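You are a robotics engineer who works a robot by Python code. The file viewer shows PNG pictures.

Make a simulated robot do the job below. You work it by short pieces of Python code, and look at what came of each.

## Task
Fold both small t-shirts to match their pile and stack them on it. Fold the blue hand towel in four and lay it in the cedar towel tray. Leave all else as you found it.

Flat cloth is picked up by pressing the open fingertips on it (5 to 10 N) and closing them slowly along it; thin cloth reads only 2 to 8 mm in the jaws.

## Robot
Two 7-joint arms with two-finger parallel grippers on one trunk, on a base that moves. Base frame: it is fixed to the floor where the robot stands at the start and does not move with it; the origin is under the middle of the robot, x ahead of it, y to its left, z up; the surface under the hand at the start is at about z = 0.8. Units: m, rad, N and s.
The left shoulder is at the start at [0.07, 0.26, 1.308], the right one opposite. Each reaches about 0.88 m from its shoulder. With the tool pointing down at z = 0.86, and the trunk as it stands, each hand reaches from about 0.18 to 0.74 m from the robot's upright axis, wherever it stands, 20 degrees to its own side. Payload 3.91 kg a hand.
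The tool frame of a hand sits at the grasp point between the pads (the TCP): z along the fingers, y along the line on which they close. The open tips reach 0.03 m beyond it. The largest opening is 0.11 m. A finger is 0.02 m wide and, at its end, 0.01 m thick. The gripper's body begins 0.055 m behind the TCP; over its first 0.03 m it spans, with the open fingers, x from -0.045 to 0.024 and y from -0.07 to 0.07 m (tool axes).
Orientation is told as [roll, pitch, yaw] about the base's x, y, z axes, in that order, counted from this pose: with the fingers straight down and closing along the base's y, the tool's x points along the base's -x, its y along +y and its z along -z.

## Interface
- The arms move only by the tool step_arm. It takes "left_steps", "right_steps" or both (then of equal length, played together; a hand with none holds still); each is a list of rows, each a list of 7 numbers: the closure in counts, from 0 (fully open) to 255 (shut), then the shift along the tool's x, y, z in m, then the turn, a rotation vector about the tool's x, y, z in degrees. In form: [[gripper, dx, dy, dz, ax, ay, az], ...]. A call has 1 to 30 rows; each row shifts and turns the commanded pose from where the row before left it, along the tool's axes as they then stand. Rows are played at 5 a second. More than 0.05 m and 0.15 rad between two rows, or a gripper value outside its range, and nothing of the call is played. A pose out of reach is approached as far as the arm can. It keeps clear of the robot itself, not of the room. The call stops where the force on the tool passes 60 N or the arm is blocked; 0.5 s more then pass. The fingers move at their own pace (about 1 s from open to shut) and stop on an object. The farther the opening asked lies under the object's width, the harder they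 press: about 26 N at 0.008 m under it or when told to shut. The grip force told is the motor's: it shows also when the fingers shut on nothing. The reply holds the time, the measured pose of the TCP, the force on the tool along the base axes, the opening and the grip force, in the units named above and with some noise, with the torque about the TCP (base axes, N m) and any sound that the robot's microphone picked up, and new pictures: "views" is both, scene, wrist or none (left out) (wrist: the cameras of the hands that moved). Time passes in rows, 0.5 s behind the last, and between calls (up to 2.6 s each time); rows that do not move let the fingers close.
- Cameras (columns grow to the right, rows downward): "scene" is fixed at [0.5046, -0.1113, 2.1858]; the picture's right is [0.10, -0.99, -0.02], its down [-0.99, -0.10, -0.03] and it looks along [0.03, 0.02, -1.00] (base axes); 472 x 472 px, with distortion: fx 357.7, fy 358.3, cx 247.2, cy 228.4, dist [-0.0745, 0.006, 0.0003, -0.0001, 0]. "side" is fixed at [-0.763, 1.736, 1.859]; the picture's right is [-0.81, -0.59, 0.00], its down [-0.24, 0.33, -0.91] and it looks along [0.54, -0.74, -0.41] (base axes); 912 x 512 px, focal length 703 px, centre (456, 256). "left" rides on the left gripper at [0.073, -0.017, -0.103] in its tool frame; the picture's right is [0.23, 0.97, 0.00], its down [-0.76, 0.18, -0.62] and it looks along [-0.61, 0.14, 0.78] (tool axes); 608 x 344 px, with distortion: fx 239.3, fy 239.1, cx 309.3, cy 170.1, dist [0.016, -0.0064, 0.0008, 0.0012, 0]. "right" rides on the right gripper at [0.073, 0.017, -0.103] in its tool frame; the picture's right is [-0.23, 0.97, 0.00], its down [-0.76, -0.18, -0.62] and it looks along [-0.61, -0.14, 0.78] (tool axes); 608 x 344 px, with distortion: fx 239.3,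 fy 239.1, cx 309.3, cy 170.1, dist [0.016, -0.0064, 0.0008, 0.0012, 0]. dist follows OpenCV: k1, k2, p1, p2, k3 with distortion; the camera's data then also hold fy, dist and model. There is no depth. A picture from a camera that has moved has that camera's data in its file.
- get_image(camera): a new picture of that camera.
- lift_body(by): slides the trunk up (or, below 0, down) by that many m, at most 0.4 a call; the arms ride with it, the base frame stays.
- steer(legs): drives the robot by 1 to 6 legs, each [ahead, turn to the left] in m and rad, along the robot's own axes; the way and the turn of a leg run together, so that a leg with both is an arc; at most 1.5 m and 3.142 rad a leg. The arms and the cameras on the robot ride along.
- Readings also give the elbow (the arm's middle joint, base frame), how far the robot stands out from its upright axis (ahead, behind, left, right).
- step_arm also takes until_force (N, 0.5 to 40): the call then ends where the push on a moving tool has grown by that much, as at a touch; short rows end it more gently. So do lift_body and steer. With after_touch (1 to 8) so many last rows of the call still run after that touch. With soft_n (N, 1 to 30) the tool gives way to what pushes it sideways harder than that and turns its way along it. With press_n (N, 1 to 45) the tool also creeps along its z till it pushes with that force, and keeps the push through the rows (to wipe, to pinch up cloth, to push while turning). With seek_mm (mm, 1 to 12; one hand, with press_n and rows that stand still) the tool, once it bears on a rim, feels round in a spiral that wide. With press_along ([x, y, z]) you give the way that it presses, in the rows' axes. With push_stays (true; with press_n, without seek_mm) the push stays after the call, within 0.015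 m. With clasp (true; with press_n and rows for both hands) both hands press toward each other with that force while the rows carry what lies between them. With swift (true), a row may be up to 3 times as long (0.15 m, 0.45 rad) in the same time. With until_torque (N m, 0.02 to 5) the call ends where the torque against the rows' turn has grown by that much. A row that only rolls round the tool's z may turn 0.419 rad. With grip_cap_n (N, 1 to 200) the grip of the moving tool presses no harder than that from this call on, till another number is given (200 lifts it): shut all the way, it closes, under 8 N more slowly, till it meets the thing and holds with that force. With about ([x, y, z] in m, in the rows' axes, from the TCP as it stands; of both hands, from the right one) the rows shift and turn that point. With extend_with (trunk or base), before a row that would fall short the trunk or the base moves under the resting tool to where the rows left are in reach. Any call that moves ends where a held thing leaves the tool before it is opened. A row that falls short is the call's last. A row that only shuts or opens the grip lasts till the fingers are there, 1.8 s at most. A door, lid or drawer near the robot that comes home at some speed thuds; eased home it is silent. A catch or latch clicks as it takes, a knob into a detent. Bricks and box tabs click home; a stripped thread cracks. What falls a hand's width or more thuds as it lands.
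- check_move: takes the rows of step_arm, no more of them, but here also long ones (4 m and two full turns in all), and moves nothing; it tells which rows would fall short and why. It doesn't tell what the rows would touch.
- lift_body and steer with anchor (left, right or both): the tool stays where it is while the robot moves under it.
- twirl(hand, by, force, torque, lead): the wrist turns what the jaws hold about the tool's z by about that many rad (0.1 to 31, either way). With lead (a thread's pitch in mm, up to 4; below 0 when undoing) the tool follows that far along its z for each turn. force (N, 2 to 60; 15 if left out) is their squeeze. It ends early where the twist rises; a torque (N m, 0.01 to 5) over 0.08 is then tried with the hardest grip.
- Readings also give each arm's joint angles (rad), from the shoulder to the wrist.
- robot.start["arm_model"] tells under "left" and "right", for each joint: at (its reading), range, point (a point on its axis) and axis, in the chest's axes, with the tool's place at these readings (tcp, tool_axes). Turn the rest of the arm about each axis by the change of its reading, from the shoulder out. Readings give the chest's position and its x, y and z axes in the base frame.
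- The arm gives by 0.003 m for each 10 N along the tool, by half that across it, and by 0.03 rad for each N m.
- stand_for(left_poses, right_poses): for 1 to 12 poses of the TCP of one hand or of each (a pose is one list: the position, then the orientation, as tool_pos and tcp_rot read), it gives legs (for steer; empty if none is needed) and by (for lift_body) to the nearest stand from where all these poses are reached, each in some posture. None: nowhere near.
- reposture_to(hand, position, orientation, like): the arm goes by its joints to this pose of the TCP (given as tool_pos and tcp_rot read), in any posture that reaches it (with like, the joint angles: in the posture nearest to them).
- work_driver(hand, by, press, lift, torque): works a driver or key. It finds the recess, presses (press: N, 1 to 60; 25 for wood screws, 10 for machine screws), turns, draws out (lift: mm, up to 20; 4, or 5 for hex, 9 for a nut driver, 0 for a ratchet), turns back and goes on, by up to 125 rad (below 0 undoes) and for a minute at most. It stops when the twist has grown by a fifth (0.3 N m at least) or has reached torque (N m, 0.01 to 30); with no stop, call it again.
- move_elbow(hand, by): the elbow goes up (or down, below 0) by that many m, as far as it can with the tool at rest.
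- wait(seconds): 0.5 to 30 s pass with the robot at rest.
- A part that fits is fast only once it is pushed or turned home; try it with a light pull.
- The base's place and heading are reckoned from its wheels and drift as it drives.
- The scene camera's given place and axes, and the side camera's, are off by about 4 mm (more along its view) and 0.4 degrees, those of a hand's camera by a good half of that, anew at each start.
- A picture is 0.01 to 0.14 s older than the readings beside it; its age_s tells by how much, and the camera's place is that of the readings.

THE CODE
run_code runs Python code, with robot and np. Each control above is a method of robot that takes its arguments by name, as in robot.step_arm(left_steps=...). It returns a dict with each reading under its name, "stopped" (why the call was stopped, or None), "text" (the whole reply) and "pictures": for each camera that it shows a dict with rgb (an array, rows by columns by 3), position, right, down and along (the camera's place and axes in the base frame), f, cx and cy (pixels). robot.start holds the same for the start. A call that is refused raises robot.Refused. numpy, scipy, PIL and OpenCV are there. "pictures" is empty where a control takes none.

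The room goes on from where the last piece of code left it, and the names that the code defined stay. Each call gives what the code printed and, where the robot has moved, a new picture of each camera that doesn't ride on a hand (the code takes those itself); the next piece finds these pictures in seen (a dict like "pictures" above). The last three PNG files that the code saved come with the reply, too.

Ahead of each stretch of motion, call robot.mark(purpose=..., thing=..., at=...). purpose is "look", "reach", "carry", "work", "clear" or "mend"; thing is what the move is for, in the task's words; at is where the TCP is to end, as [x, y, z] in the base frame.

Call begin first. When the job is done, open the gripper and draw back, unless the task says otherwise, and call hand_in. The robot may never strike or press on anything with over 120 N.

Request:
begin()

```text
The code runs in /workdir/runs/start0.
t: 0.0
left_tool_pos: [0.4357, 0.4592, 1.0349]
left_tcp_rot: [0.0, 0.0, 0.0]
left_contact_force: [0.0, 0.0, 0.0]
left_ft_torque: [0.0, 0.0, 0.0]
left_grip_width: 0.11
left_finger_force: 0.0
left_joint angles: [-0.855, 2.231, 0.367, 1.986, -0.869, 0.159, 2.445]
left_elbow: [0.271, 0.552, 1.445]
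right_tool_pos: [0.4558, -0.0292, 0.9758]
right_tcp_rot: [0.0, 0.0, 0.002]
right_contact_force: [0.0, 0.0, 0.0]
right_ft_torque: [0.0, 0.0, 0.0]
right_grip_width: 0.11
right_finger_force: 0.2
right_joint angles: [1.67, 0.037, -1.969, 1.754, -1.166, 0.028, -3.011]
right_elbow: [0.449, -0.245, 1.334]
trunk travel left (down, up): [-0.818, 0.122]
robot x, y, heading: [0.0023, 0.0045, 0.002]
stands out: [0.51, 0.28, 0.64, 0.33]
chest position: [0.0002, 0.0003, 1.3084]
chest axes: [[1.0, 0.0, -0.0002], [0.0, 1.0, -0.0002], [0.0002, 0.0002, 1.0]]
at 0 s; pictures: scene, side
```

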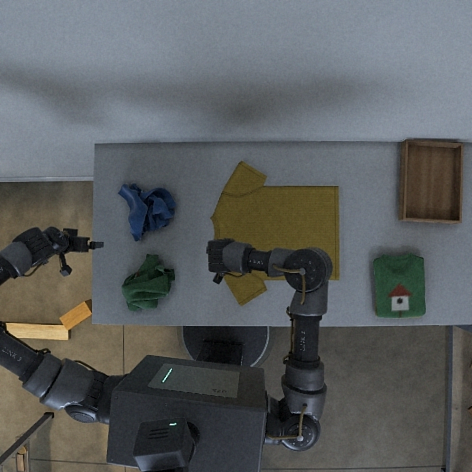

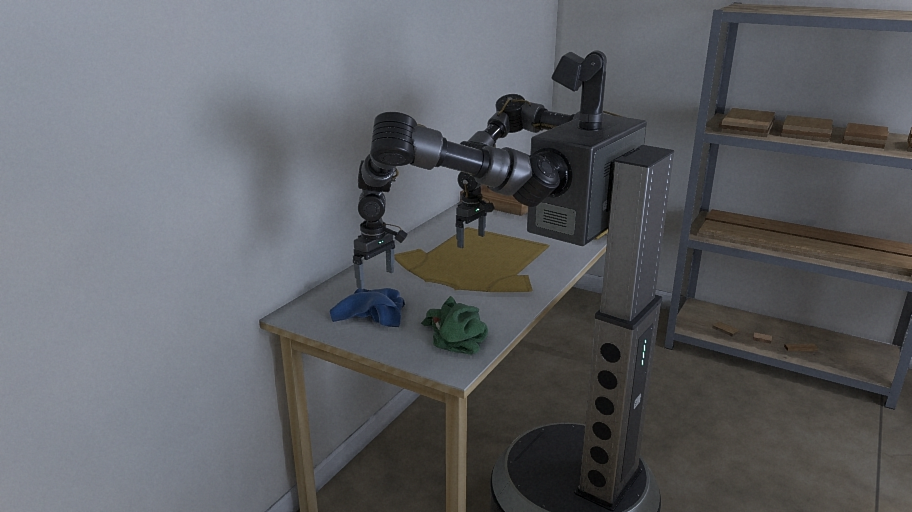

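```python
import cv2, json
from PIL import Image
print(robot.start.keys())
for k,v in robot.start['pictures'].items():
    print(k,{a:(b if a!='rgb' else b.shape) for a,b in v.items()})
print(robot.start['arm_model'])
def save(name,rgb,crop=None,s=1):
    im=rgb
    if crop: im=rgb[crop[1]:crop[3],crop[0]:crop[2]]
    if s!=1: im=cv2.resize(im,None,fx=s,fy=s,interpolation=cv2.INTER_CUBIC)
    Image.fromarray(im).save(name)
sc=robot.start['pictures']['scene']
save('a.png',sc['rgb'],(80,120,472,340),4)
L=robot.get_image(camera='left'); R=robot.get_image(camera='right')
print(L.keys(), L['text'])
save('l.png',L['pictures']['left']['rgb'],None,2); save('r.png',R['pictures']['right']['rgb'],None,2)
```

```text
dict_keys(['stopped', 'text', 't', 'left_tool_pos', 'left_tcp_rot', 'left_contact_force', 'left_ft_torque', 'left_grip_width', 'left_finger_force', 'left_joint angles', 'left_elbow', 'right_tool_pos', 'right_tcp_rot', 'right_contact_force', 'right_ft_torque', 'right_grip_width', 'right_finger_force', 'right_joint angles', 'right_elbow', 'trunk travel left (down, up)', 'robot x, y, heading', 'stands out', 'chest position', 'chest axes', 'pictures', 'arm_model'])
scene {'position': array([ 0.5046, -0.1113,  2.1858]), 'right': array([ 0.1013, -0.9946, -0.0204]), 'down': array([-0.9943, -0.1005, -0.0349]), 'along': array([ 0.0327,  0.0239, -0.9992]), 'f': 357.7, 'cx': 247.2, 'cy': 228.4, 'fy': 358.3, 'dist': array([-0.0745,  0.006 ,  0.0003, -0.0001,  0.    ]), 'model': 'radial', 'age_s': 0.107, 'rgb': (472, 472, 3)}
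right {'position': array([ 0.3822, -0.0121,  1.0791]), 'right': array([2.262e-01, 9.741e-01, 9.000e-04]), 'down': array([ 0.7612, -0.1773,  0.6238]), 'along': array([ 0.6078, -0.1404, -0.7816]), 'f': 239.3, 'cx': 309.3, 'cy': 170.1, 'fy': 239.1, 'dist': array([ 0.016 , -0.0064,  0.0008,  0.0012,  0.    ]), 'model': 'radial', 'age_s': 0.04, 'rgb': (344, 608, 3)}
left {'position': array([0.3613, 0.4428, 1.1382]), 'right': array([-2.279e-01,  9.736e-01,  5.000e-04]), 'down': array([0.7609, 0.1778, 0.624 ]), 'along': array([ 0.6075,  0.1426, -0.7814]), 'f': 239.3, 'cx': 309.3, 'cy': 170.1, 'fy': 239.1, 'dist': array([ 0.016 , -0.0064,  0.0008,  0.0012,  0.    ]), 'model': 'radial', 'age_s': 0.02, 'rgb': (344, 608, 3)}
side {'position': array([-0.763,  1.736,  1.859]), 'right': array([-0.8093, -0.5873,  0.    ]), 'down': array([-0.241 ,  0.3321, -0.9119]), 'along': array([ 0.5356, -0.7381, -0.4103]), 'f': 703.4, 'cx': 456.0, 'cy': 256.0, 'age_s': 0.063, 'rgb': (512, 912, 3)}
{'left': {'at': [-0.85486, 2.2314, 0.366, 1.98688, -0.86882, 0.15952, 2.44556], 'range': [[-1.15192, 2.96706], [-0.40143, 2.56563], [-2.56563, 2.56563], [0.03491, 2.51327], [-1.46608, 1.46608], [-2.00713, 2.00713], [-3.00197, 3.00197]], 'point': [[0.0698, 0.1875, 0.0001], [0.0698, 0.2599, 0.0001], [0.1223, 0.3495, 0.0459], [0.2705, 0.5518, 0.1365], [0.426, 0.4508, -0.0065], [0.4354, 0.4587, -0.0831], [0.4354, 0.4587, -0.1381]], 'axis': [[0.0, -1.0, -0.0002], [0.6564, 0.0002, -0.7544], [-0.4629, -0.7896, -0.4029], [-0.3213, 0.5731, -0.7539], [-0.7573, -0.6334, -0.1588], [-0.6416, 0.7671, 0.0], [0.0001, 0.0001, 1.0]], 'slides': [False, False, False, False, False, False, False], 'tcp': [0.4354, 0.4587, -0.2731], 'tool_axes': [[-1.0, -0.0005, 0.0001], [-0.0005, 1.0, -0.0001], [-0.0001, -0.0001, -1.0]]}, 'right':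 {'at': [1.66976, 0.03665, -1.96856, 1.7544, -1.1664, 0.0274, -3.00999], 'range': [[-1.15192, 2.96706], [-0.40143, 2.56563], [-2.56563, 2.56563], [0.03491, 2.51327], [-1.46608, 1.46608], [-2.00713, 2.00713], [-3.00197, 3.00197]], 'point': [[0.0698, -0.1881, 0.0], [0.0698, -0.2604, 0.0], [0.1827, -0.2646, 0.0113], [0.4483, -0.2458, 0.0256], [0.4533, -0.0299, -0.0649], [0.4554, -0.0296, -0.1424], [0.4554, -0.0296, -0.1974]], 'axis': [[0.0, -1.0, -0.0002], [0.099, 0.0002, -0.9951], [0.9944, -0.0368, 0.0989], [-0.0771, 0.3869, 0.9189], [0.9909, 0.1321, 0.0275], [-0.1321, 0.9912, -0.0003], [0.0002, -0.0003, -1.0]], 'slides': [False, False, False, False, False, False, False], 'tcp': [0.4555, -0.0297, -0.3324], 'tool_axes': [[-1.0, -0.0009, -0.0002], [-0.0009, 1.0, -0.0003], [0.0002, -0.0003, -1.0]]}}
dict_keys(['stopped', 'text', 'taken', 'pictures']) taken
at 0 s; pictures: a.png, l.png, r.png
```

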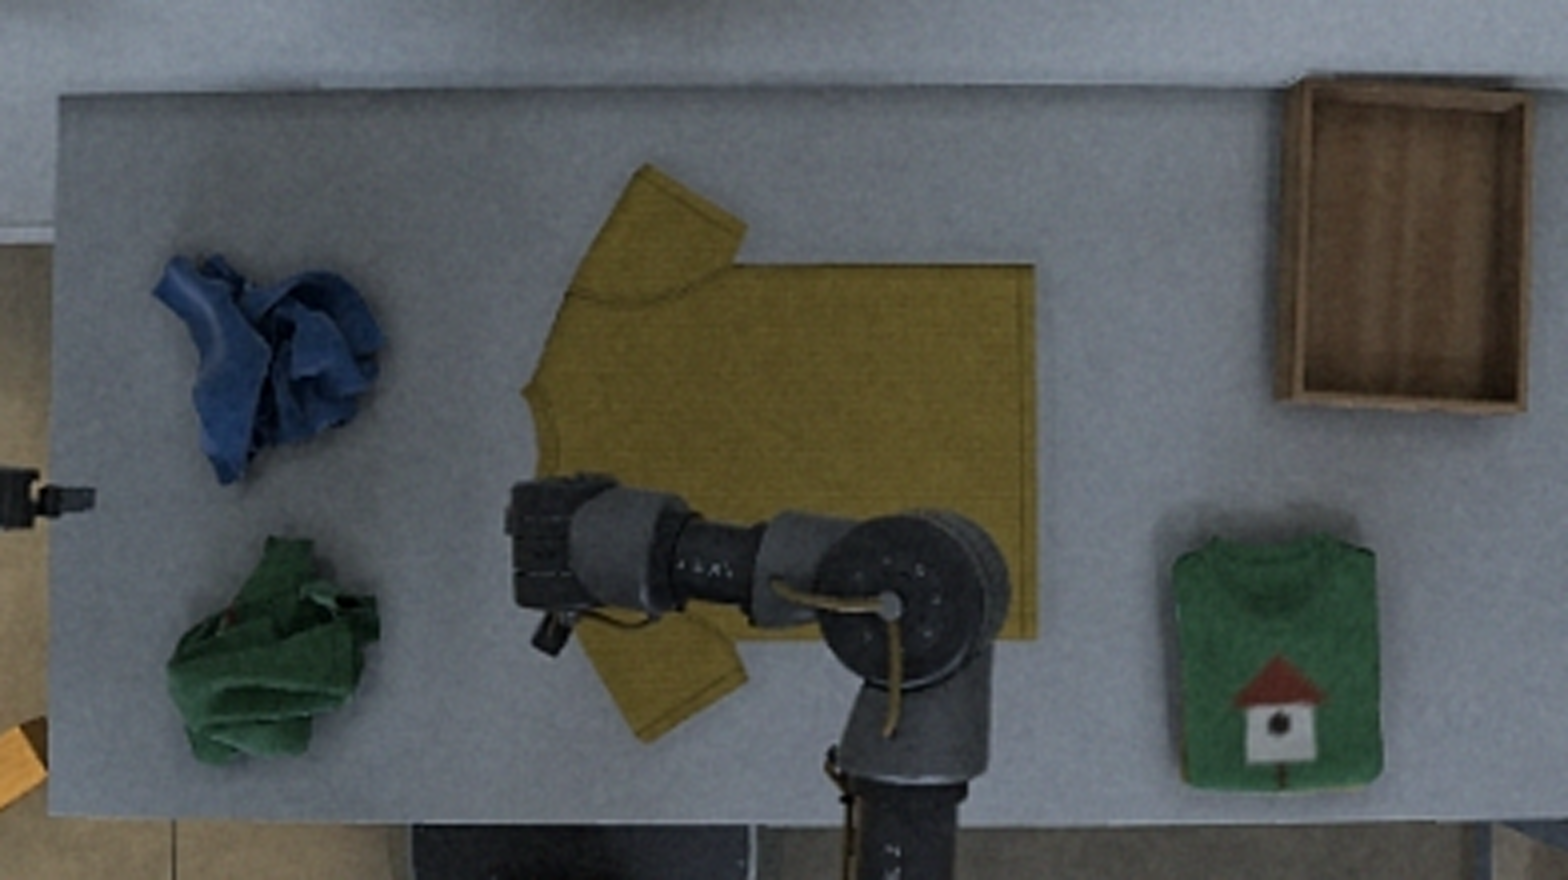

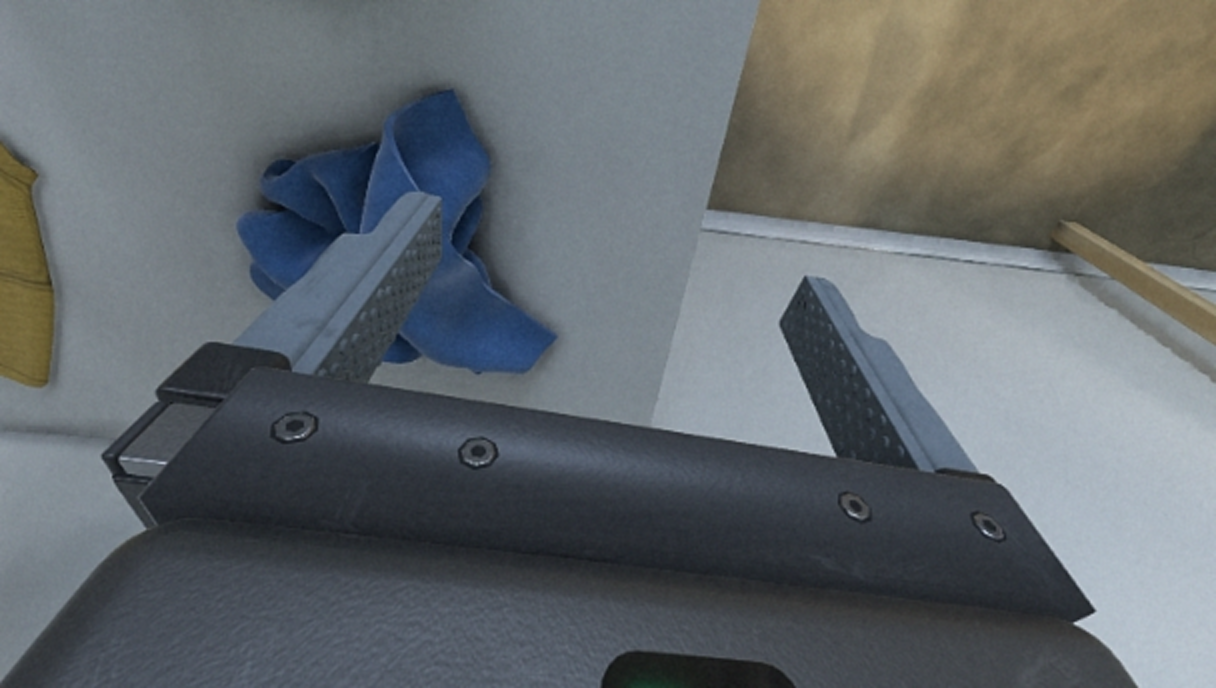

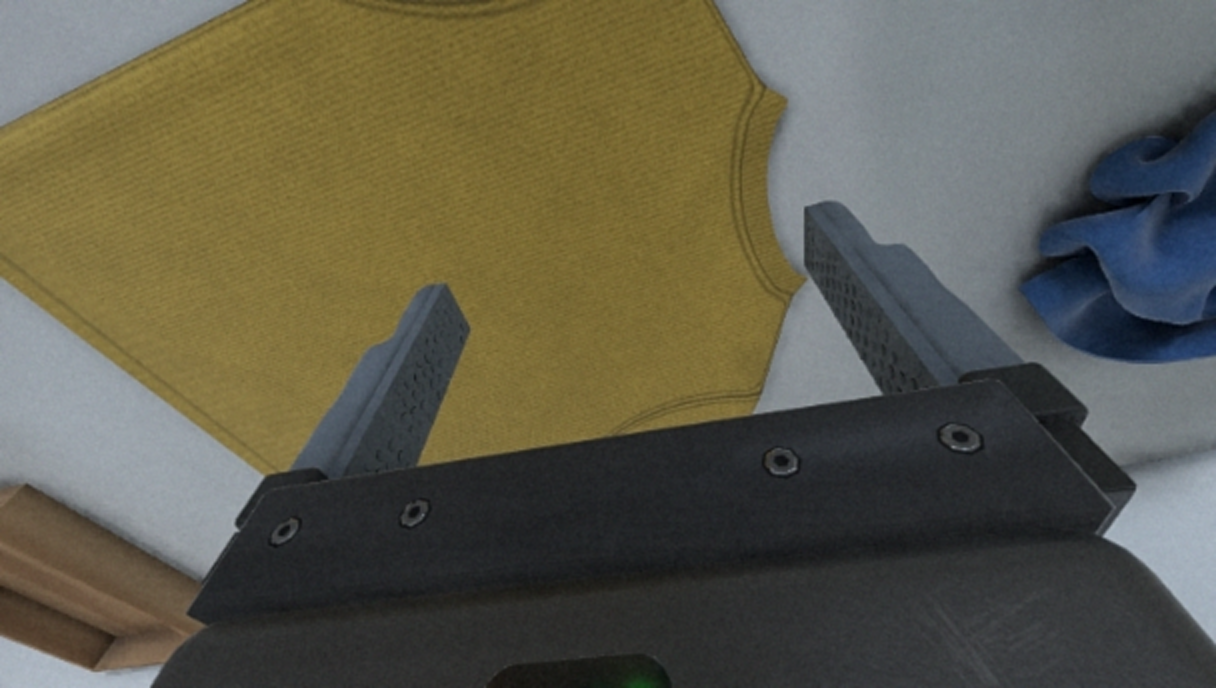

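```python
from scipy.spatial.transform import Rotation as Rot
def Kd(p):
    K=np.array([[p['f'],0,p['cx']],[0,p.get('fy',p['f']),p['cy']],[0,0,1.]])
    return K,np.array(p.get('dist',np.zeros(5)),float)
def Rc(p):
    M=np.array([p['right'],p['down'],p['along']],float)
    u,s,vt=np.linalg.svd(M); return u@vt
def proj(p,X):
    X=np.asarray(X,float); sh=X.shape[:-1]
    K,d=Kd(p); c=(X.reshape(-1,3)-p['position'])@Rc(p).T
    z=np.maximum(c[:,2],1e-3); x=c[:,0]/z; y=c[:,1]/z; r2=np.minimum(x*x+y*y,4)
    k=1+d[0]*r2+d[1]*r2**2+d[4]*r2**3
    xd=x*k+2*d[2]*x*y+d[3]*(r2+2*x*x); yd=y*k+d[2]*(r2+2*y*y)+2*d[3]*x*y
    return np.stack([K[0,0]*xd+K[0,2],K[1,1]*yd+K[1,2]],-1).reshape(sh+(2,))
def ray(p,uv):
    K,d=Kd(p); n=cv2.undistortPoints(np.array(uv,float).reshape(-1,1,2),K,d).reshape(-1,2)
    r=np.c_[n,np.ones(len(n))]@Rc(p); return r/np.linalg.norm(r,axis=1,keepdims=True)
def bp(p,uv,z=0.8):
    r=ray(p,uv); t=(z-p['position'][2])/r[:,2]
    return np.squeeze(p['position']+r*t[:,None])
def tri(obs):
    A=np.zeros((3,3)); b=np.zeros(3)
    for p,uv in obs:
        r=ray(p,uv)[0]; M=np.eye(3)-np.outer(r,r); A+=M; b+=M@p['position']
    X=np.linalg.solve(A,b)
    return X,[np.round(proj(p,X)-uv,1) for p,uv in obs]
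def grab(cam,n=1):
    ps=[robot.get_image(camera=cam)['pictures'][cam] for i in range(n)]
    p=dict(ps[-1]); p['rgb']=np.mean([q['rgb'].astype(float) for q in ps],0).round().astype(np.uint8); return p
def top(p,name,xr=(0.15,0.95),yr=(-1.05,0.55),z=0.8,res=0.001,grid=0.05,gain=1.0,pts=None):
    xs=np.arange(xr[1],xr[0],-res); ys=np.arange(yr[1],yr[0],-res)
    X,Y=np.meshgrid(xs,ys,indexing='ij')
    uv=proj(p,np.stack([X,Y,np.full_like(X,z)],-1)).astype(np.float32)
    im=cv2.remap(p['rgb'],uv[...,0],uv[...,1],cv2.INTER_CUBIC)
    im=np.clip(im*float(gain),0,255).astype(np.uint8)
    raw=im.copy()
    if grid:
        ov=im.copy()
        for x in np.arange(np.ceil(xr[0]/grid)*grid,xr[1],grid):
            r=int(round((xr[1]-x)/res)); cv2.line(ov,(0,r),(im.shape[1],r),(255,255,255),1)
        for y in np.arange(np.ceil(yr[0]/grid)*grid,yr[1],grid):
            c=int(round((yr[1]-y)/res)); cv2.line(ov,(c,0),(c,im.shape[0]),(255,255,255),1)
        im=cv2.addWeighted(ov,0.22,im,0.78,0)
        for x in np.arange(np.ceil(xr[0]/grid)*grid,xr[1],grid):
            r=int(round((xr[1]-x)/res)); cv2.putText(im,'%.2f'%x,(2,r-2),0,0.42,(255,255,0),1)
        for y in np.arange(np.ceil(yr[0]/grid)*grid,yr[1],grid):
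            c=int(round((yr[1]-y)/res)); cv2.putText(im,'%.2f'%y,(c-16,12),0,0.38,(255,255,0),1)
    if pts is not None:
        for q in pts: cv2.circle(im,(int(round((yr[1]-q[1])/res)),int(round((xr[1]-q[0])/res))),4,(255,0,255),1)
    if name: Image.fromarray(im).save(name)
    return raw
S0=grab('scene',8); D0=grab('side',8)
top(S0,'a.png',gain=1.4)
save('b.png',np.clip(S0['rgb']*1.5,0,255).astype(np.uint8),(355,235,445,335),10)
save('c.png',np.clip(D0['rgb']*1.4,0,255).astype(np.uint8),(250,170,650,400),4)
```

```text
at 0 s; pictures: a.png, b.png, c.png
```

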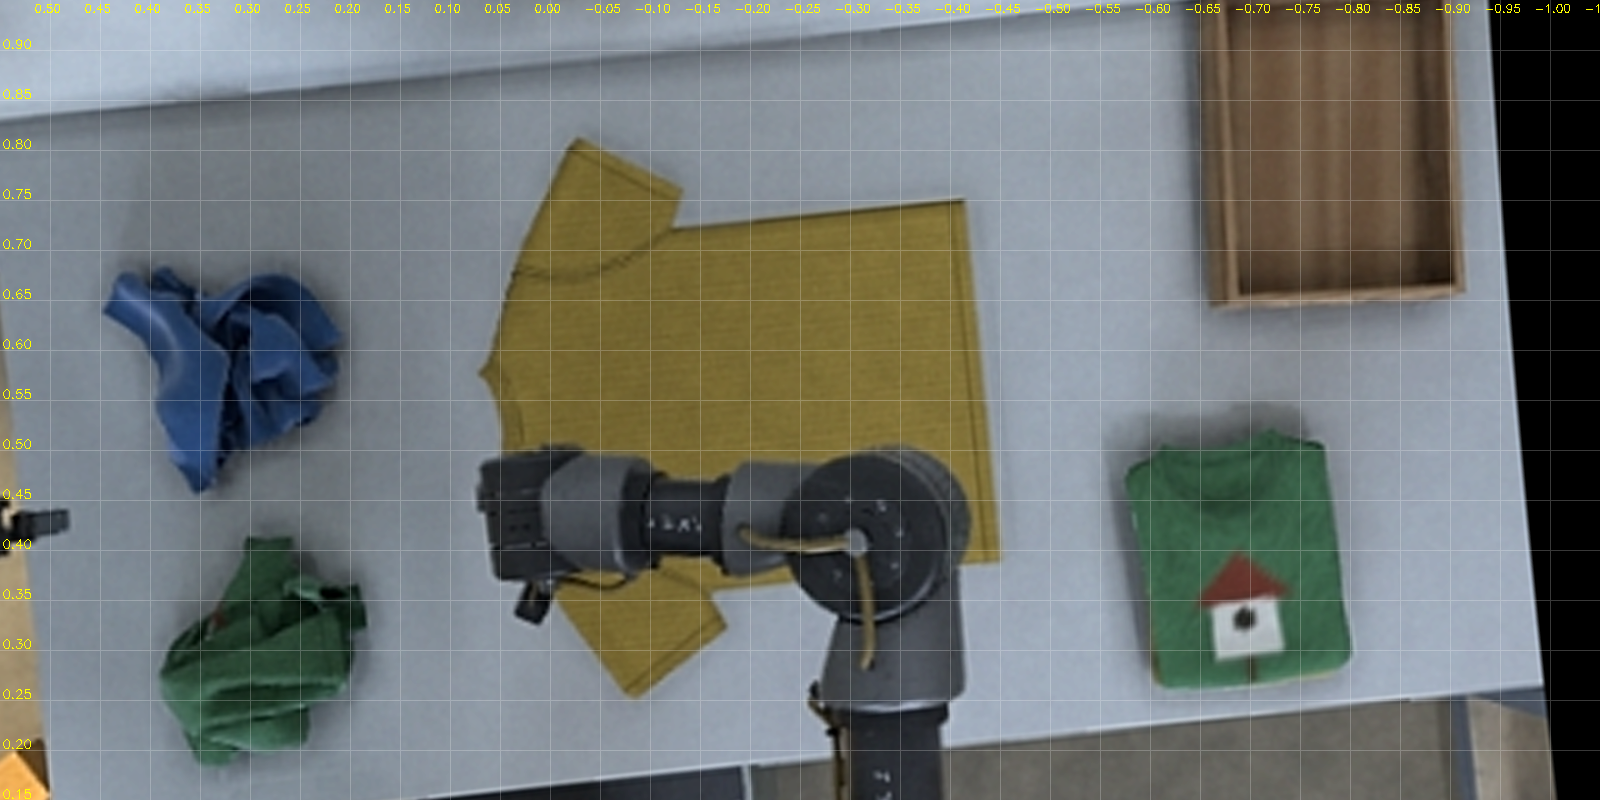

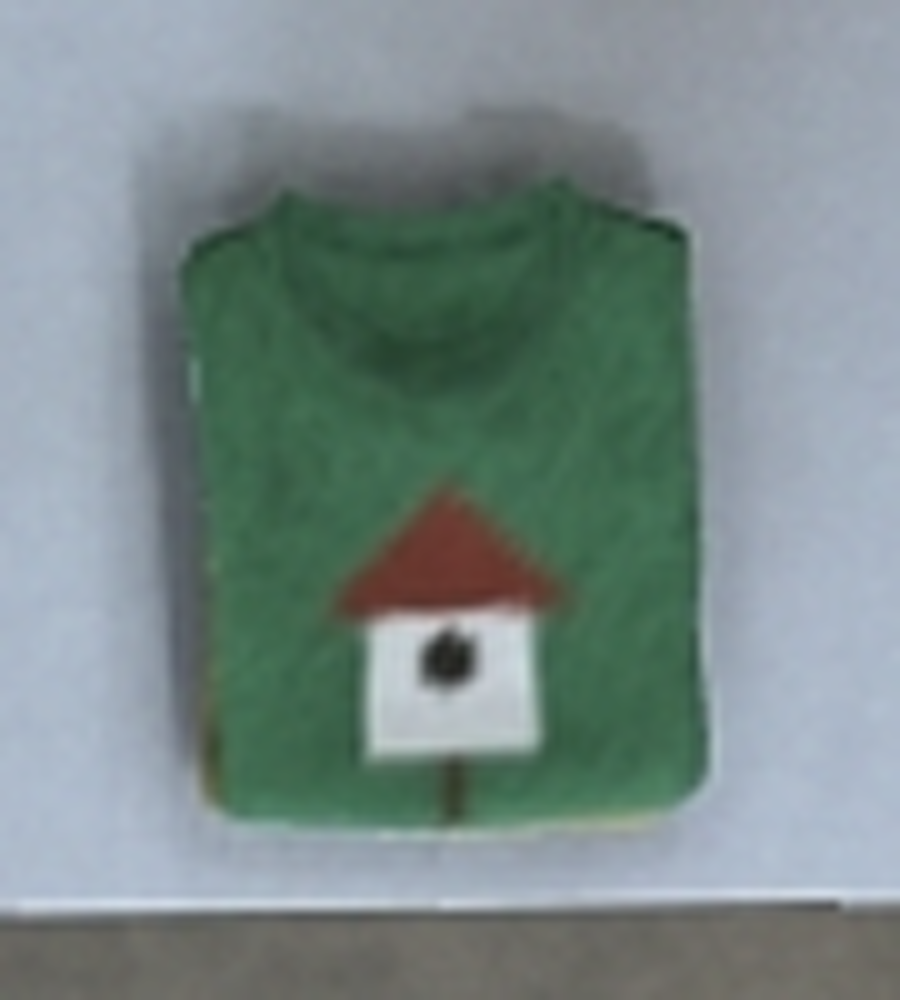

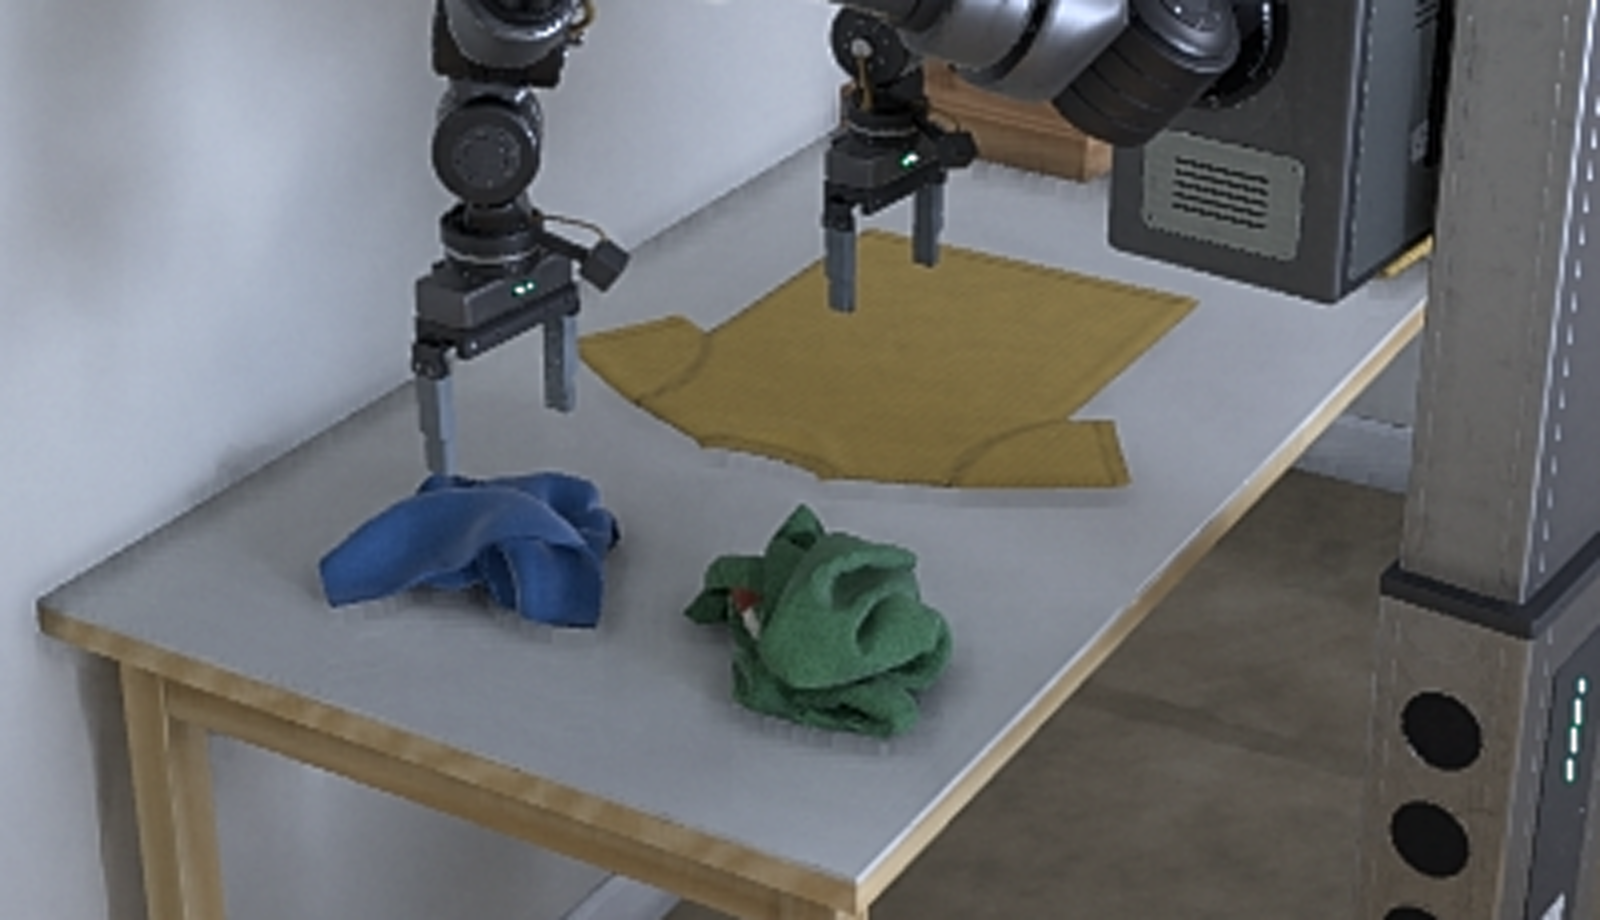

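```python
R0c=grab('right',4); L0c=grab('left',4)
def sc4(u,v): return ((u+.5)/4-.5+80,(v+.5)/4-.5+120)
def sd4(u,v): return ((u+.5)/4-.5+250,(v+.5)/4-.5+170)
def h2(u,v): return ((u+.5)/2-.5,(v+.5)/2-.5)
print('table far left',tri([(S0,sc4(59,96)),(D0,sd4(37,602))]))
print('table near left',tri([(S0,sc4(48,815)),(D0,sd4(857,882))]))
print('far hem',tri([(S0,sc4(1035,265)),(D0,sd4(868,230))]))
print('near hem',tri([(S0,sc4(1038,639)),(D0,sd4(1198,300))]))
print('far cuff top',tri([(S0,sc4(645,163)),(D0,sd4(577,340))]))
print('near cuff top',tri([(S0,sc4(646,744)),(D0,sd4(1131,484))]))
print('collar far',tri([(S0,sc4(521,390)),(D0,sd4(701,446)),(R0c,h2(806,279))]))
print('collar near',tri([(D0,sd4(820,481)),(R0c,h2(789,101))]))
for z in (0.8,0.805):
    print(z,bp(R0c,h2(806,279),z),bp(S0,sc4(521,390),z),bp(D0,sd4(701,446),z))
def bpy(p,uv,y):
    r=ray(p,uv)[0]; return p['position']+r*(y-p['position'][1])/r[1]
for uv in [(527.5,231),(584,245),(531,137),(592,148),(611,165),(640,167),(597,322),(631,329)]:
    print(uv,bpy(D0,uv,0.18).round(3),bpy(D0,uv,0.07).round(3))
top(R0c,'a.png',xr=(0.3,0.9),yr=(-0.6,0.3),res=0.0007,gain=1.2)
top(S0,'b.png',xr=(0.2,0.9),yr=(-0.6,0.3),res=0.0007,gain=1.4)
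save('c.png',np.clip(D0['rgb']*1.4,0,255).astype(np.uint8),(440,30,760,512),2)
```

```text
table far left (array([0.82758422, 0.56853654, 0.79850244]), [array([-0.1, -0.1]), array([0.2, 0.1])])
table near left (array([0.11278839, 0.49677698, 0.79577914]), [array([0.2, 0.3]), array([-0.5, -0. ])])
far hem (array([ 0.74798033, -0.41538081,  0.80372058]), [array([0.3, 0.5]), array([-0.5, -0. ])])
near hem (array([ 0.38952347, -0.45086366,  0.80510677]), [array([0.1, 0.3]), array([-0.3,  0. ])])
far cuff top (array([ 0.80605214, -0.03016186,  0.80781113]), [array([0.7, 1.2]), array([-1.4, -0.3])])
near cuff top (array([ 0.25003706, -0.08605282,  0.80228148]), [array([0.2, 0.4]), array([-0.5,  0.1])])
collar far (array([0.57630144, 0.07062655, 0.80395727]), [array([-0.1,  0.6]), array([-0.2,  0.4]), array([-0.6,  2.1])])
collar near (array([0.45900561, 0.06101907, 0.80372794]), [array([-0.2, -0.1]), array([-0.4, -0.7])])
0.8 [0.57585489 0.07257918 0.8       ] [0.57893717 0.07084806 0.8       ] [0.58271917 0.06168948 0.8       ]
0.805 [0.57238561 0.07106218 0.805     ] [0.57866896 0.07019087 0.805     ] [0.57636545 0.06959463 0.805     ]
(527.5, 231) [0.125 0.18  1.133] [0.188 0.07  1.081]
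(584, 245) [-0.045  0.18   1.134] [0.005 0.07  1.083]
(531, 137) [0.127 0.18  1.394] [0.19  0.07  1.361]
(592, 148) [-0.046  0.18   1.393] [0.005 0.07  1.36 ]
(611, 165) [-0.099  0.18   1.359] [-0.052  0.07   1.324]
(640, 167) [-0.172  0.18   1.368] [-0.131  0.07   1.333]
(597, 322) [-0.101  0.18   0.923] [-0.054  0.07   0.857]
(631, 329) [-0.197  0.18   0.934] [-0.157  0.07   0.869]
at 0 s; pictures: a.png, b.png, c.png
```

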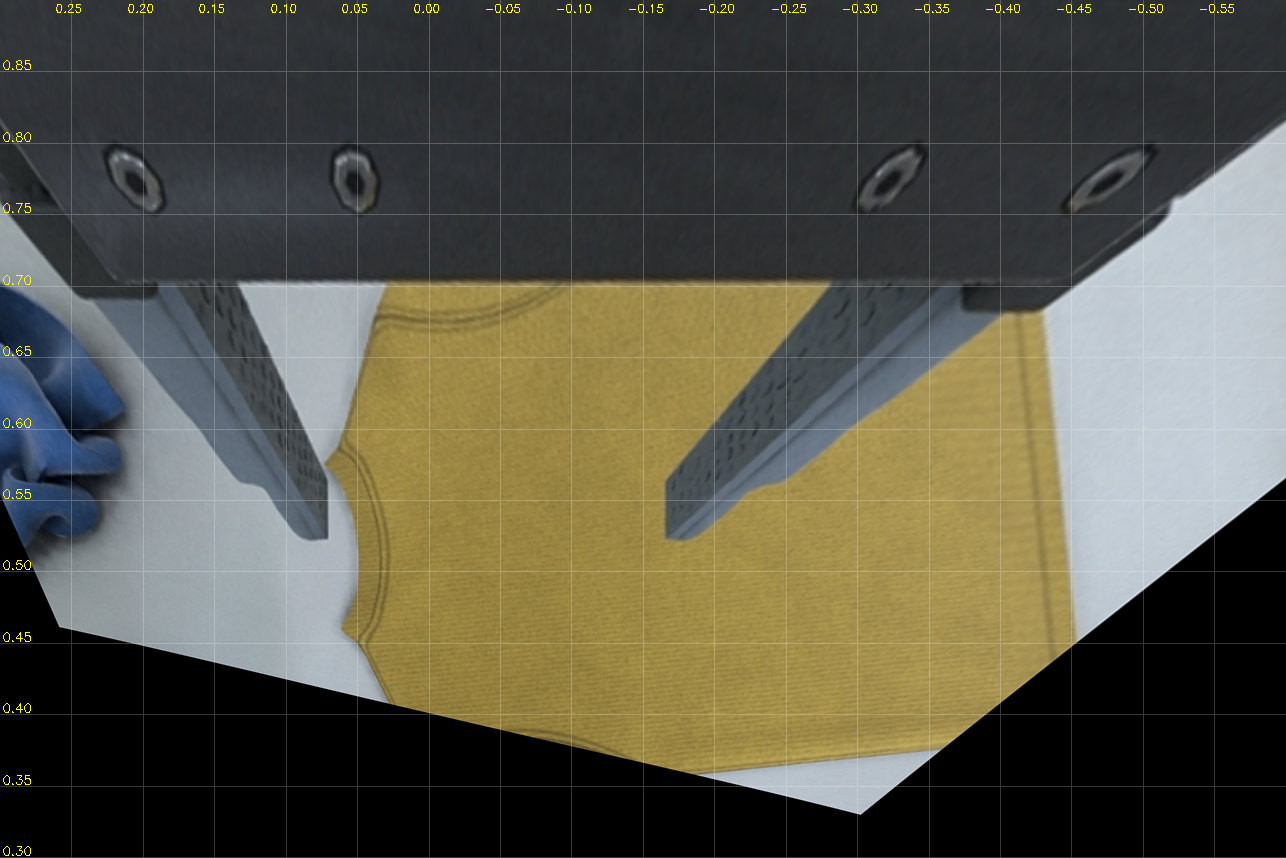

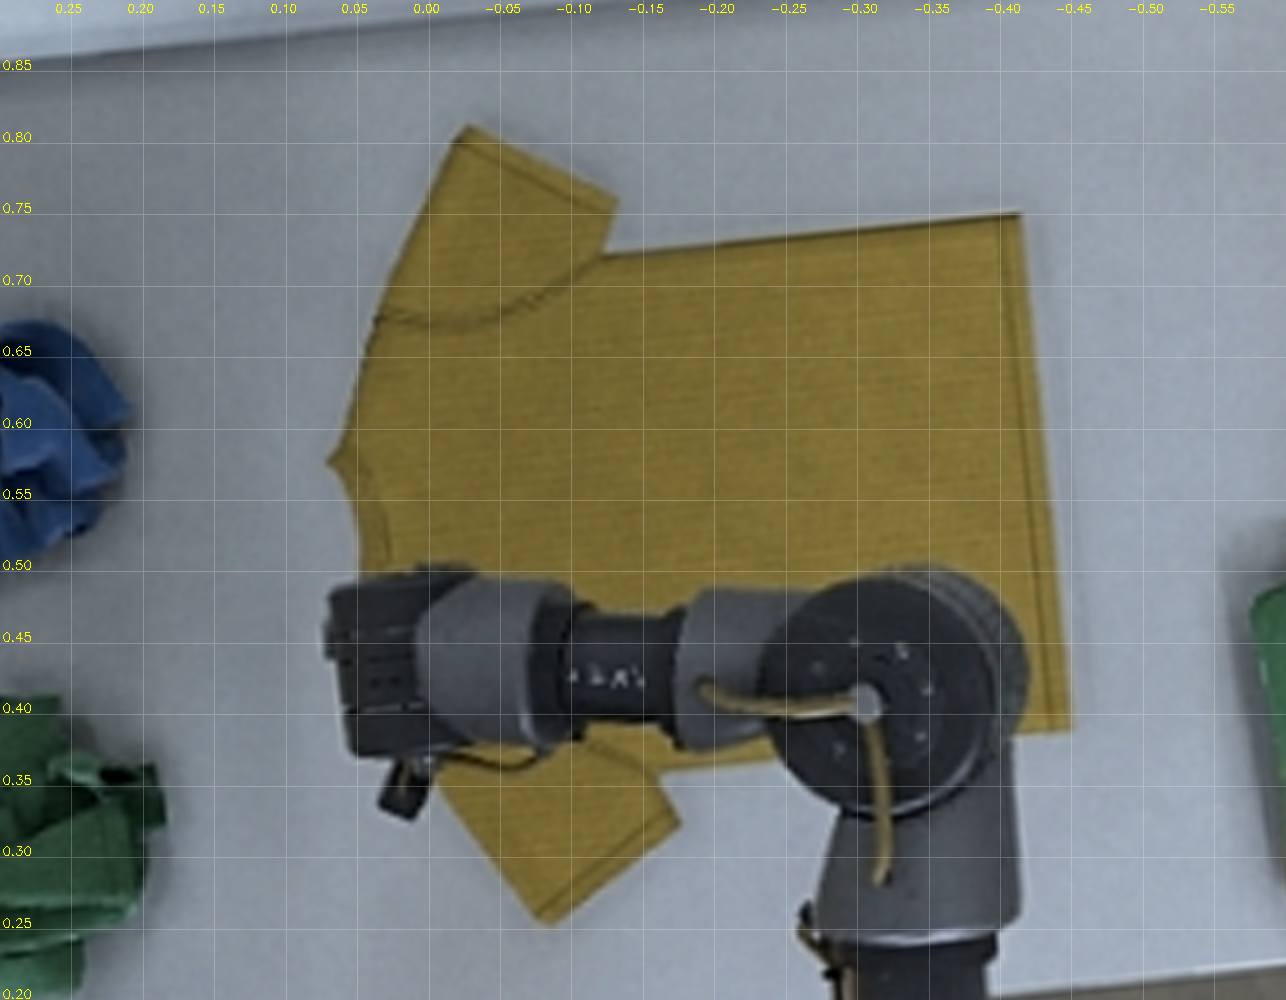

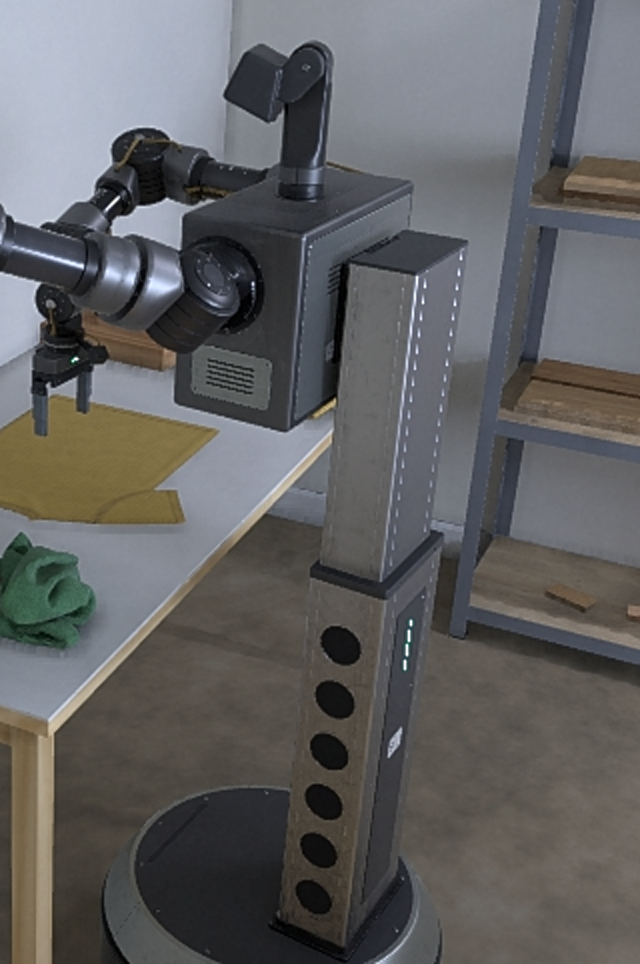

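```python
from scipy.optimize import least_squares
# column size from symmetry
def f(x):
    xr,w,z,xf=x
    return np.r_[proj(D0,[xr,w,z])-(633,323),proj(D0,[xr,-w,z])-(661.5,297.5),proj(D0,[xf,w,z])-(595.5,315)]
s=least_squares(f,[-0.16,0.07,0.87,-0.05]); print('column',s.x.round(3),s.fun.round(1))
def f(x):
    xr,w,z,xf,zb=x
    return np.r_[proj(D0,[xr,w,z])-(591.5,146.5),proj(D0,[xr,-w,z])-(646,121),proj(D0,[xf,w,z])-(531,137),proj(D0,[xr,w,zb])-(584,245)]
s=least_squares(f,[-0.03,0.15,1.38,0.14,1.1]); print('chest',s.x.round(3),s.fun.round(1))
TH=np.radians(5.7)
RT=Rot.from_euler('z',TH).as_matrix()
def W(u,v,z): return RT@np.array([u,v,z],float)
def T(p): return RT.T@np.asarray(p,float)
R0=np.diag([-1.,1,-1])
def RfromRPY(r): return Rot.from_euler('xyz',r).as_matrix()@R0
def RPY(R): return Rot.from_matrix(R@R0).as_euler('xyz')
def Ori(yaw,lean=0,ldir=0):
    """yaw (deg, table frame); the gripper body leans by lean deg toward table direction ldir (deg)"""
    ax=np.array([-np.sin(np.radians(ldir)),np.cos(np.radians(ldir)),0])
    return RT@Rot.from_rotvec(ax*np.radians(lean)).as_matrix()@Rot.from_euler('z',yaw,degrees=True).as_matrix()@R0
AM=robot.start['arm_model']
def FK(h,q):
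    m=AM[h]; R=np.eye(3); t=np.zeros(3); pts=[]
    for i in range(7):
        p=np.array(m['point'][i]); pts.append(R@p+t)
        Ri=Rot.from_rotvec(np.array(m['axis'][i])*(q[i]-m['at'][i])).as_matrix()
        t=R@(p-Ri@p)+t; R=R@Ri
    return R@np.array(m['tcp'])+t, R@np.array(m['tool_axes']).T, np.array(pts)
def IK(h,p,R,stand,q0=None,w=0.01):
    """stand=(u,v,heading deg in table frame,chest z)"""
    Rb=RT@Rot.from_euler('z',stand[2],degrees=True).as_matrix(); o=W(stand[0],stand[1],stand[3])
    pc=Rb.T@(p-o); Rc_=Rb.T@R
    rg=np.array(AM[h]['range']); lo=rg[:,0]+.05; hi=rg[:,1]-.05
    if q0 is None: q0=np.array([0.8,0.7,0.9 if h=='left' else -0.9,1.4,0,0.5,0])
    q0=np.clip(q0,lo+1e-3,hi-1e-3)
    def f(q):
        a,b,_=FK(h,q); return np.r_[(a-pc)*10,Rot.from_matrix(b@Rc_.T).as_rotvec()*2,w*(q-q0)]
    s=least_squares(f,q0,bounds=(lo,hi)); return s.x,np.linalg.norm(s.fun[:3])/10,np.linalg.norm(s.fun[3:6])/2
for ur in (0.08,0.11,0.14):
  for cz in (1.308,1.22):
    st=(ur,-0.29,0,cz); print(st)
    for h,p,R in [('left',W(0.765,-0.12,0.83),Ori(-90)),('left',W(0.28,-0.12,0.83),Ori(-90)),('left',W(0.57,-0.12,0.85),Ori(-90,40,0)),('right',W(0.68,-0.46,0.83),Ori(-90)),('right',W(0.37,-0.46,0.83),Ori(-90)),('right',W(0.48,-0.46,0.85),Ori(-90,40,0))]:
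        q,e,er=IK(h,p,R,st); print('  ',h,T(p).round(2),q.round(2),round(e,4),round(er,3),FK(h,q)[2][3].round(2))
```

```text
column [-0.173  0.102  0.902 -0.063] [ 0.1  2.  -0.6 -0.6  0.5 -1.5]
chest [-0.041  0.172  1.393  0.132  1.13 ] [ 0.3  0.7 -0.2 -0.3  0.1 -0.4 -0.2 -0. ]
(0.08, -0.29, 0, 1.308)
   left [ 0.77 -0.12  0.83] [ 1.28 -0.14  2.52  0.29  0.76  0.73  2.5 ] 0.0073 0.042 [ 0.42  0.22 -0.13]
   left [ 0.28 -0.12  0.83] [ 1.16 -0.35  2.52  2.45  1.42 -0.99  0.84] 0.0394 0.2 [ 0.39  0.15 -0.17]
   left [ 0.57 -0.12  0.85] [ 1.32 -0.19  2.52  0.62  1.42  0.92  2.84] 0.006 0.045 [ 0.43  0.21 -0.12]
   right [ 0.68 -0.46  0.83] [ 1.5   0.06 -2.52  1.09 -0.66  0.32 -1.92] 0.0 0.0 [ 0.45 -0.27 -0.05]
   right [ 0.37 -0.46  0.83] [ 1.16  0.38 -2.01  2.17 -1.28 -0.64 -1.36] 0.0 0.0 [ 0.4  -0.37 -0.16]
   right [ 0.48 -0.46  0.85] [ 1.5   0.09 -2.52  1.38 -0.8   0.76 -1.85] 0.0 0.0 [ 0.45 -0.28 -0.05]
(0.08, -0.29, 0, 1.22)
   left [ 0.77 -0.12  0.83] [ 1.28 -0.34  2.52  0.08 -1.42  1.94  0.47] 0.106 0.435 [ 0.41  0.15 -0.13]
   left [ 0.28 -0.12  0.83] [ 1.42 -0.35  2.52  2.46  1.2  -0.63  1.06] 0.0593 0.289 [ 0.42  0.15 -0.08]
   left [ 0.57 -0.12  0.85] [ 1.15 -0.35  2.52  0.26 -1.42  1.96  0.32] 0.0553 0.313 [ 0.39  0.15 -0.17]
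   right [ 0.68 -0.46  0.83] [ 1.7   0.12 -2.47  1.3  -0.73  0.34 -1.87] 0.0 0.0 [ 0.45 -0.29  0.03]
   right [ 0.37 -0.46  0.83] [ 1.37  0.33 -1.96  2.43 -1.42 -0.47 -1.03] 0.0 0.0 [ 0.43 -0.36 -0.08]
   right [ 0.48 -0.46  0.85] [ 1.7   0.16 -2.45  1.6  -0.84  0.79 -1.77] 0.0 0.0 [ 0.45 -0.3   0.02]
(0.11, -0.29, 0, 1.308)
   left [ 0.77 -0.12  0.83] [ 1.38 -0.24  2.52  0.63  0.71  0.59  2.38] 0.0 0.0 [ 0.43  0.19 -0.09]
   left [ 0.28 -0.12  0.83] [ 1.12 -0.35  2.52  2.46  1.42 -1.    0.83] 0.041 0.179 [ 0.38  0.15 -0.18]
   left [ 0.57 -0.12  0.85] [ 1.38 -0.26  2.52  0.87  1.28  0.87  2.65] 0.0001 0.0 [ 0.43  0.18 -0.09]
   right [ 0.68 -0.46  0.83] [ 1.53  0.11 -2.49  1.25 -0.67  0.21 -1.87] 0.0 0.0 [ 0.45 -0.28 -0.04]
   right [ 0.37 -0.46  0.83] [ 1.13  0.34 -2.04  2.24 -1.34 -0.71 -1.23] 0.0 0.0 [ 0.39 -0.36 -0.17]
   right [ 0.48 -0.46  0.85] [ 1.51  0.13 -2.5   1.51 -0.77  0.67 -1.78] 0.0 0.0 [ 0.45 -0.29 -0.05]
(0.11, -0.29, 0, 1.22)
   left [ 0.77 -0.12  0.83] [ 1.37 -0.35  1.62  0.54  1.36  0.01  2.95] 0.0007 0.005 [ 0.43  0.16 -0.07]
   left [ 0.28 -0.12  0.83] [ 1.33 -0.35  2.52  2.46  1.24 -0.68  1.02] 0.0692 0.299 [ 0.41  0.15 -0.11]
   left [ 0.57 -0.12  0.85] [ 0.34 -0.35  0.31  1.59 -0.51  1.96 -1.18] 0.2524 1.663 [ 0.22  0.14 -0.33]
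   right [ 0.68 -0.46  0.83] [ 1.67  0.2  -2.31  1.43 -0.86  0.19 -1.88] 0.0 0.0 [ 0.45 -0.32  0.02]
   right [ 0.37 -0.46  0.83] [ 1.67  0.   -2.52  2.46 -0.78 -0.58 -0.99] 0.0048 0.017 [ 0.45 -0.24  0.01]
   right [ 0.48 -0.46  0.85] [ 1.6   0.27 -2.23  1.7  -1.06  0.64 -1.78] 0.0 0.0 [ 0.44 -0.34 -0.01]
(0.14, -0.29, 0, 1.308)
   left [ 0.77 -0.12  0.83] [ 1.22 -0.35  1.63  0.53  1.21 -0.01  2.95] 0.0023 0.014 [ 0.41  0.16 -0.13]
   left [ 0.28 -0.12  0.83] [ 1.06 -0.35  2.52  2.46  1.42 -1.01  0.82] 0.043 0.176 [ 0.37  0.15 -0.2 ]
   left [ 0.57 -0.12  0.85] [ 0.92 -0.35  2.52  0.1  -1.42  1.96  0.43] 0.0389 0.275 [ 0.34  0.15 -0.24]
   right [ 0.68 -0.46  0.83] [ 1.51  0.18 -2.37  1.38 -0.76  0.08 -1.88] 0.0 0.0 [ 0.44 -0.31 -0.05]
   right [ 0.37 -0.46  0.83] [ 1.1   0.29 -2.09  2.3  -1.4  -0.77 -1.07] 0.0 0.0 [ 0.39 -0.34 -0.18]
   right [ 0.48 -0.46  0.85] [ 1.44  0.22 -2.34  1.61 -0.92  0.53 -1.79] 0.0 0.0 [ 0.44 -0.32 -0.07]
(0.14, -0.29, 0, 1.22)
   left [ 0.77 -0.12  0.83] [ 1.37 -0.35  1.63  0.55  1.42  0.02  2.94] 0.0122 0.073 [ 0.43  0.16 -0.07]
   left [ 0.28 -0.12  0.83] [ 1.21 -0.35  2.52  2.46  1.3  -0.77  0.95] 0.0799 0.299 [ 0.4   0.15 -0.15]
   left [ 0.57 -0.12  0.85] [ 1.26  0.14 -2.52  0.69  1.42  1.96 -2.95] 0.0365 0.349 [ 0.42  0.29 -0.14]
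   right [ 0.68 -0.46  0.83] [ 1.63  0.28 -2.19  1.55 -0.97  0.07 -1.87] 0.0 0.0 [ 0.44 -0.34  0.01]
   right [ 0.37 -0.46  0.83] [ 1.63 -0.05 -2.52  2.46 -0.8  -0.58 -0.92] 0.0175 0.064 [ 0.45 -0.22 -0.  ]
   right [ 0.48 -0.46  0.85] [ 1.52  0.35 -2.07  1.8  -1.18  0.53 -1.74] 0.0 0.0 [ 0.43 -0.36 -0.03]
at 0 s; pictures: none, as the robot has not moved
```

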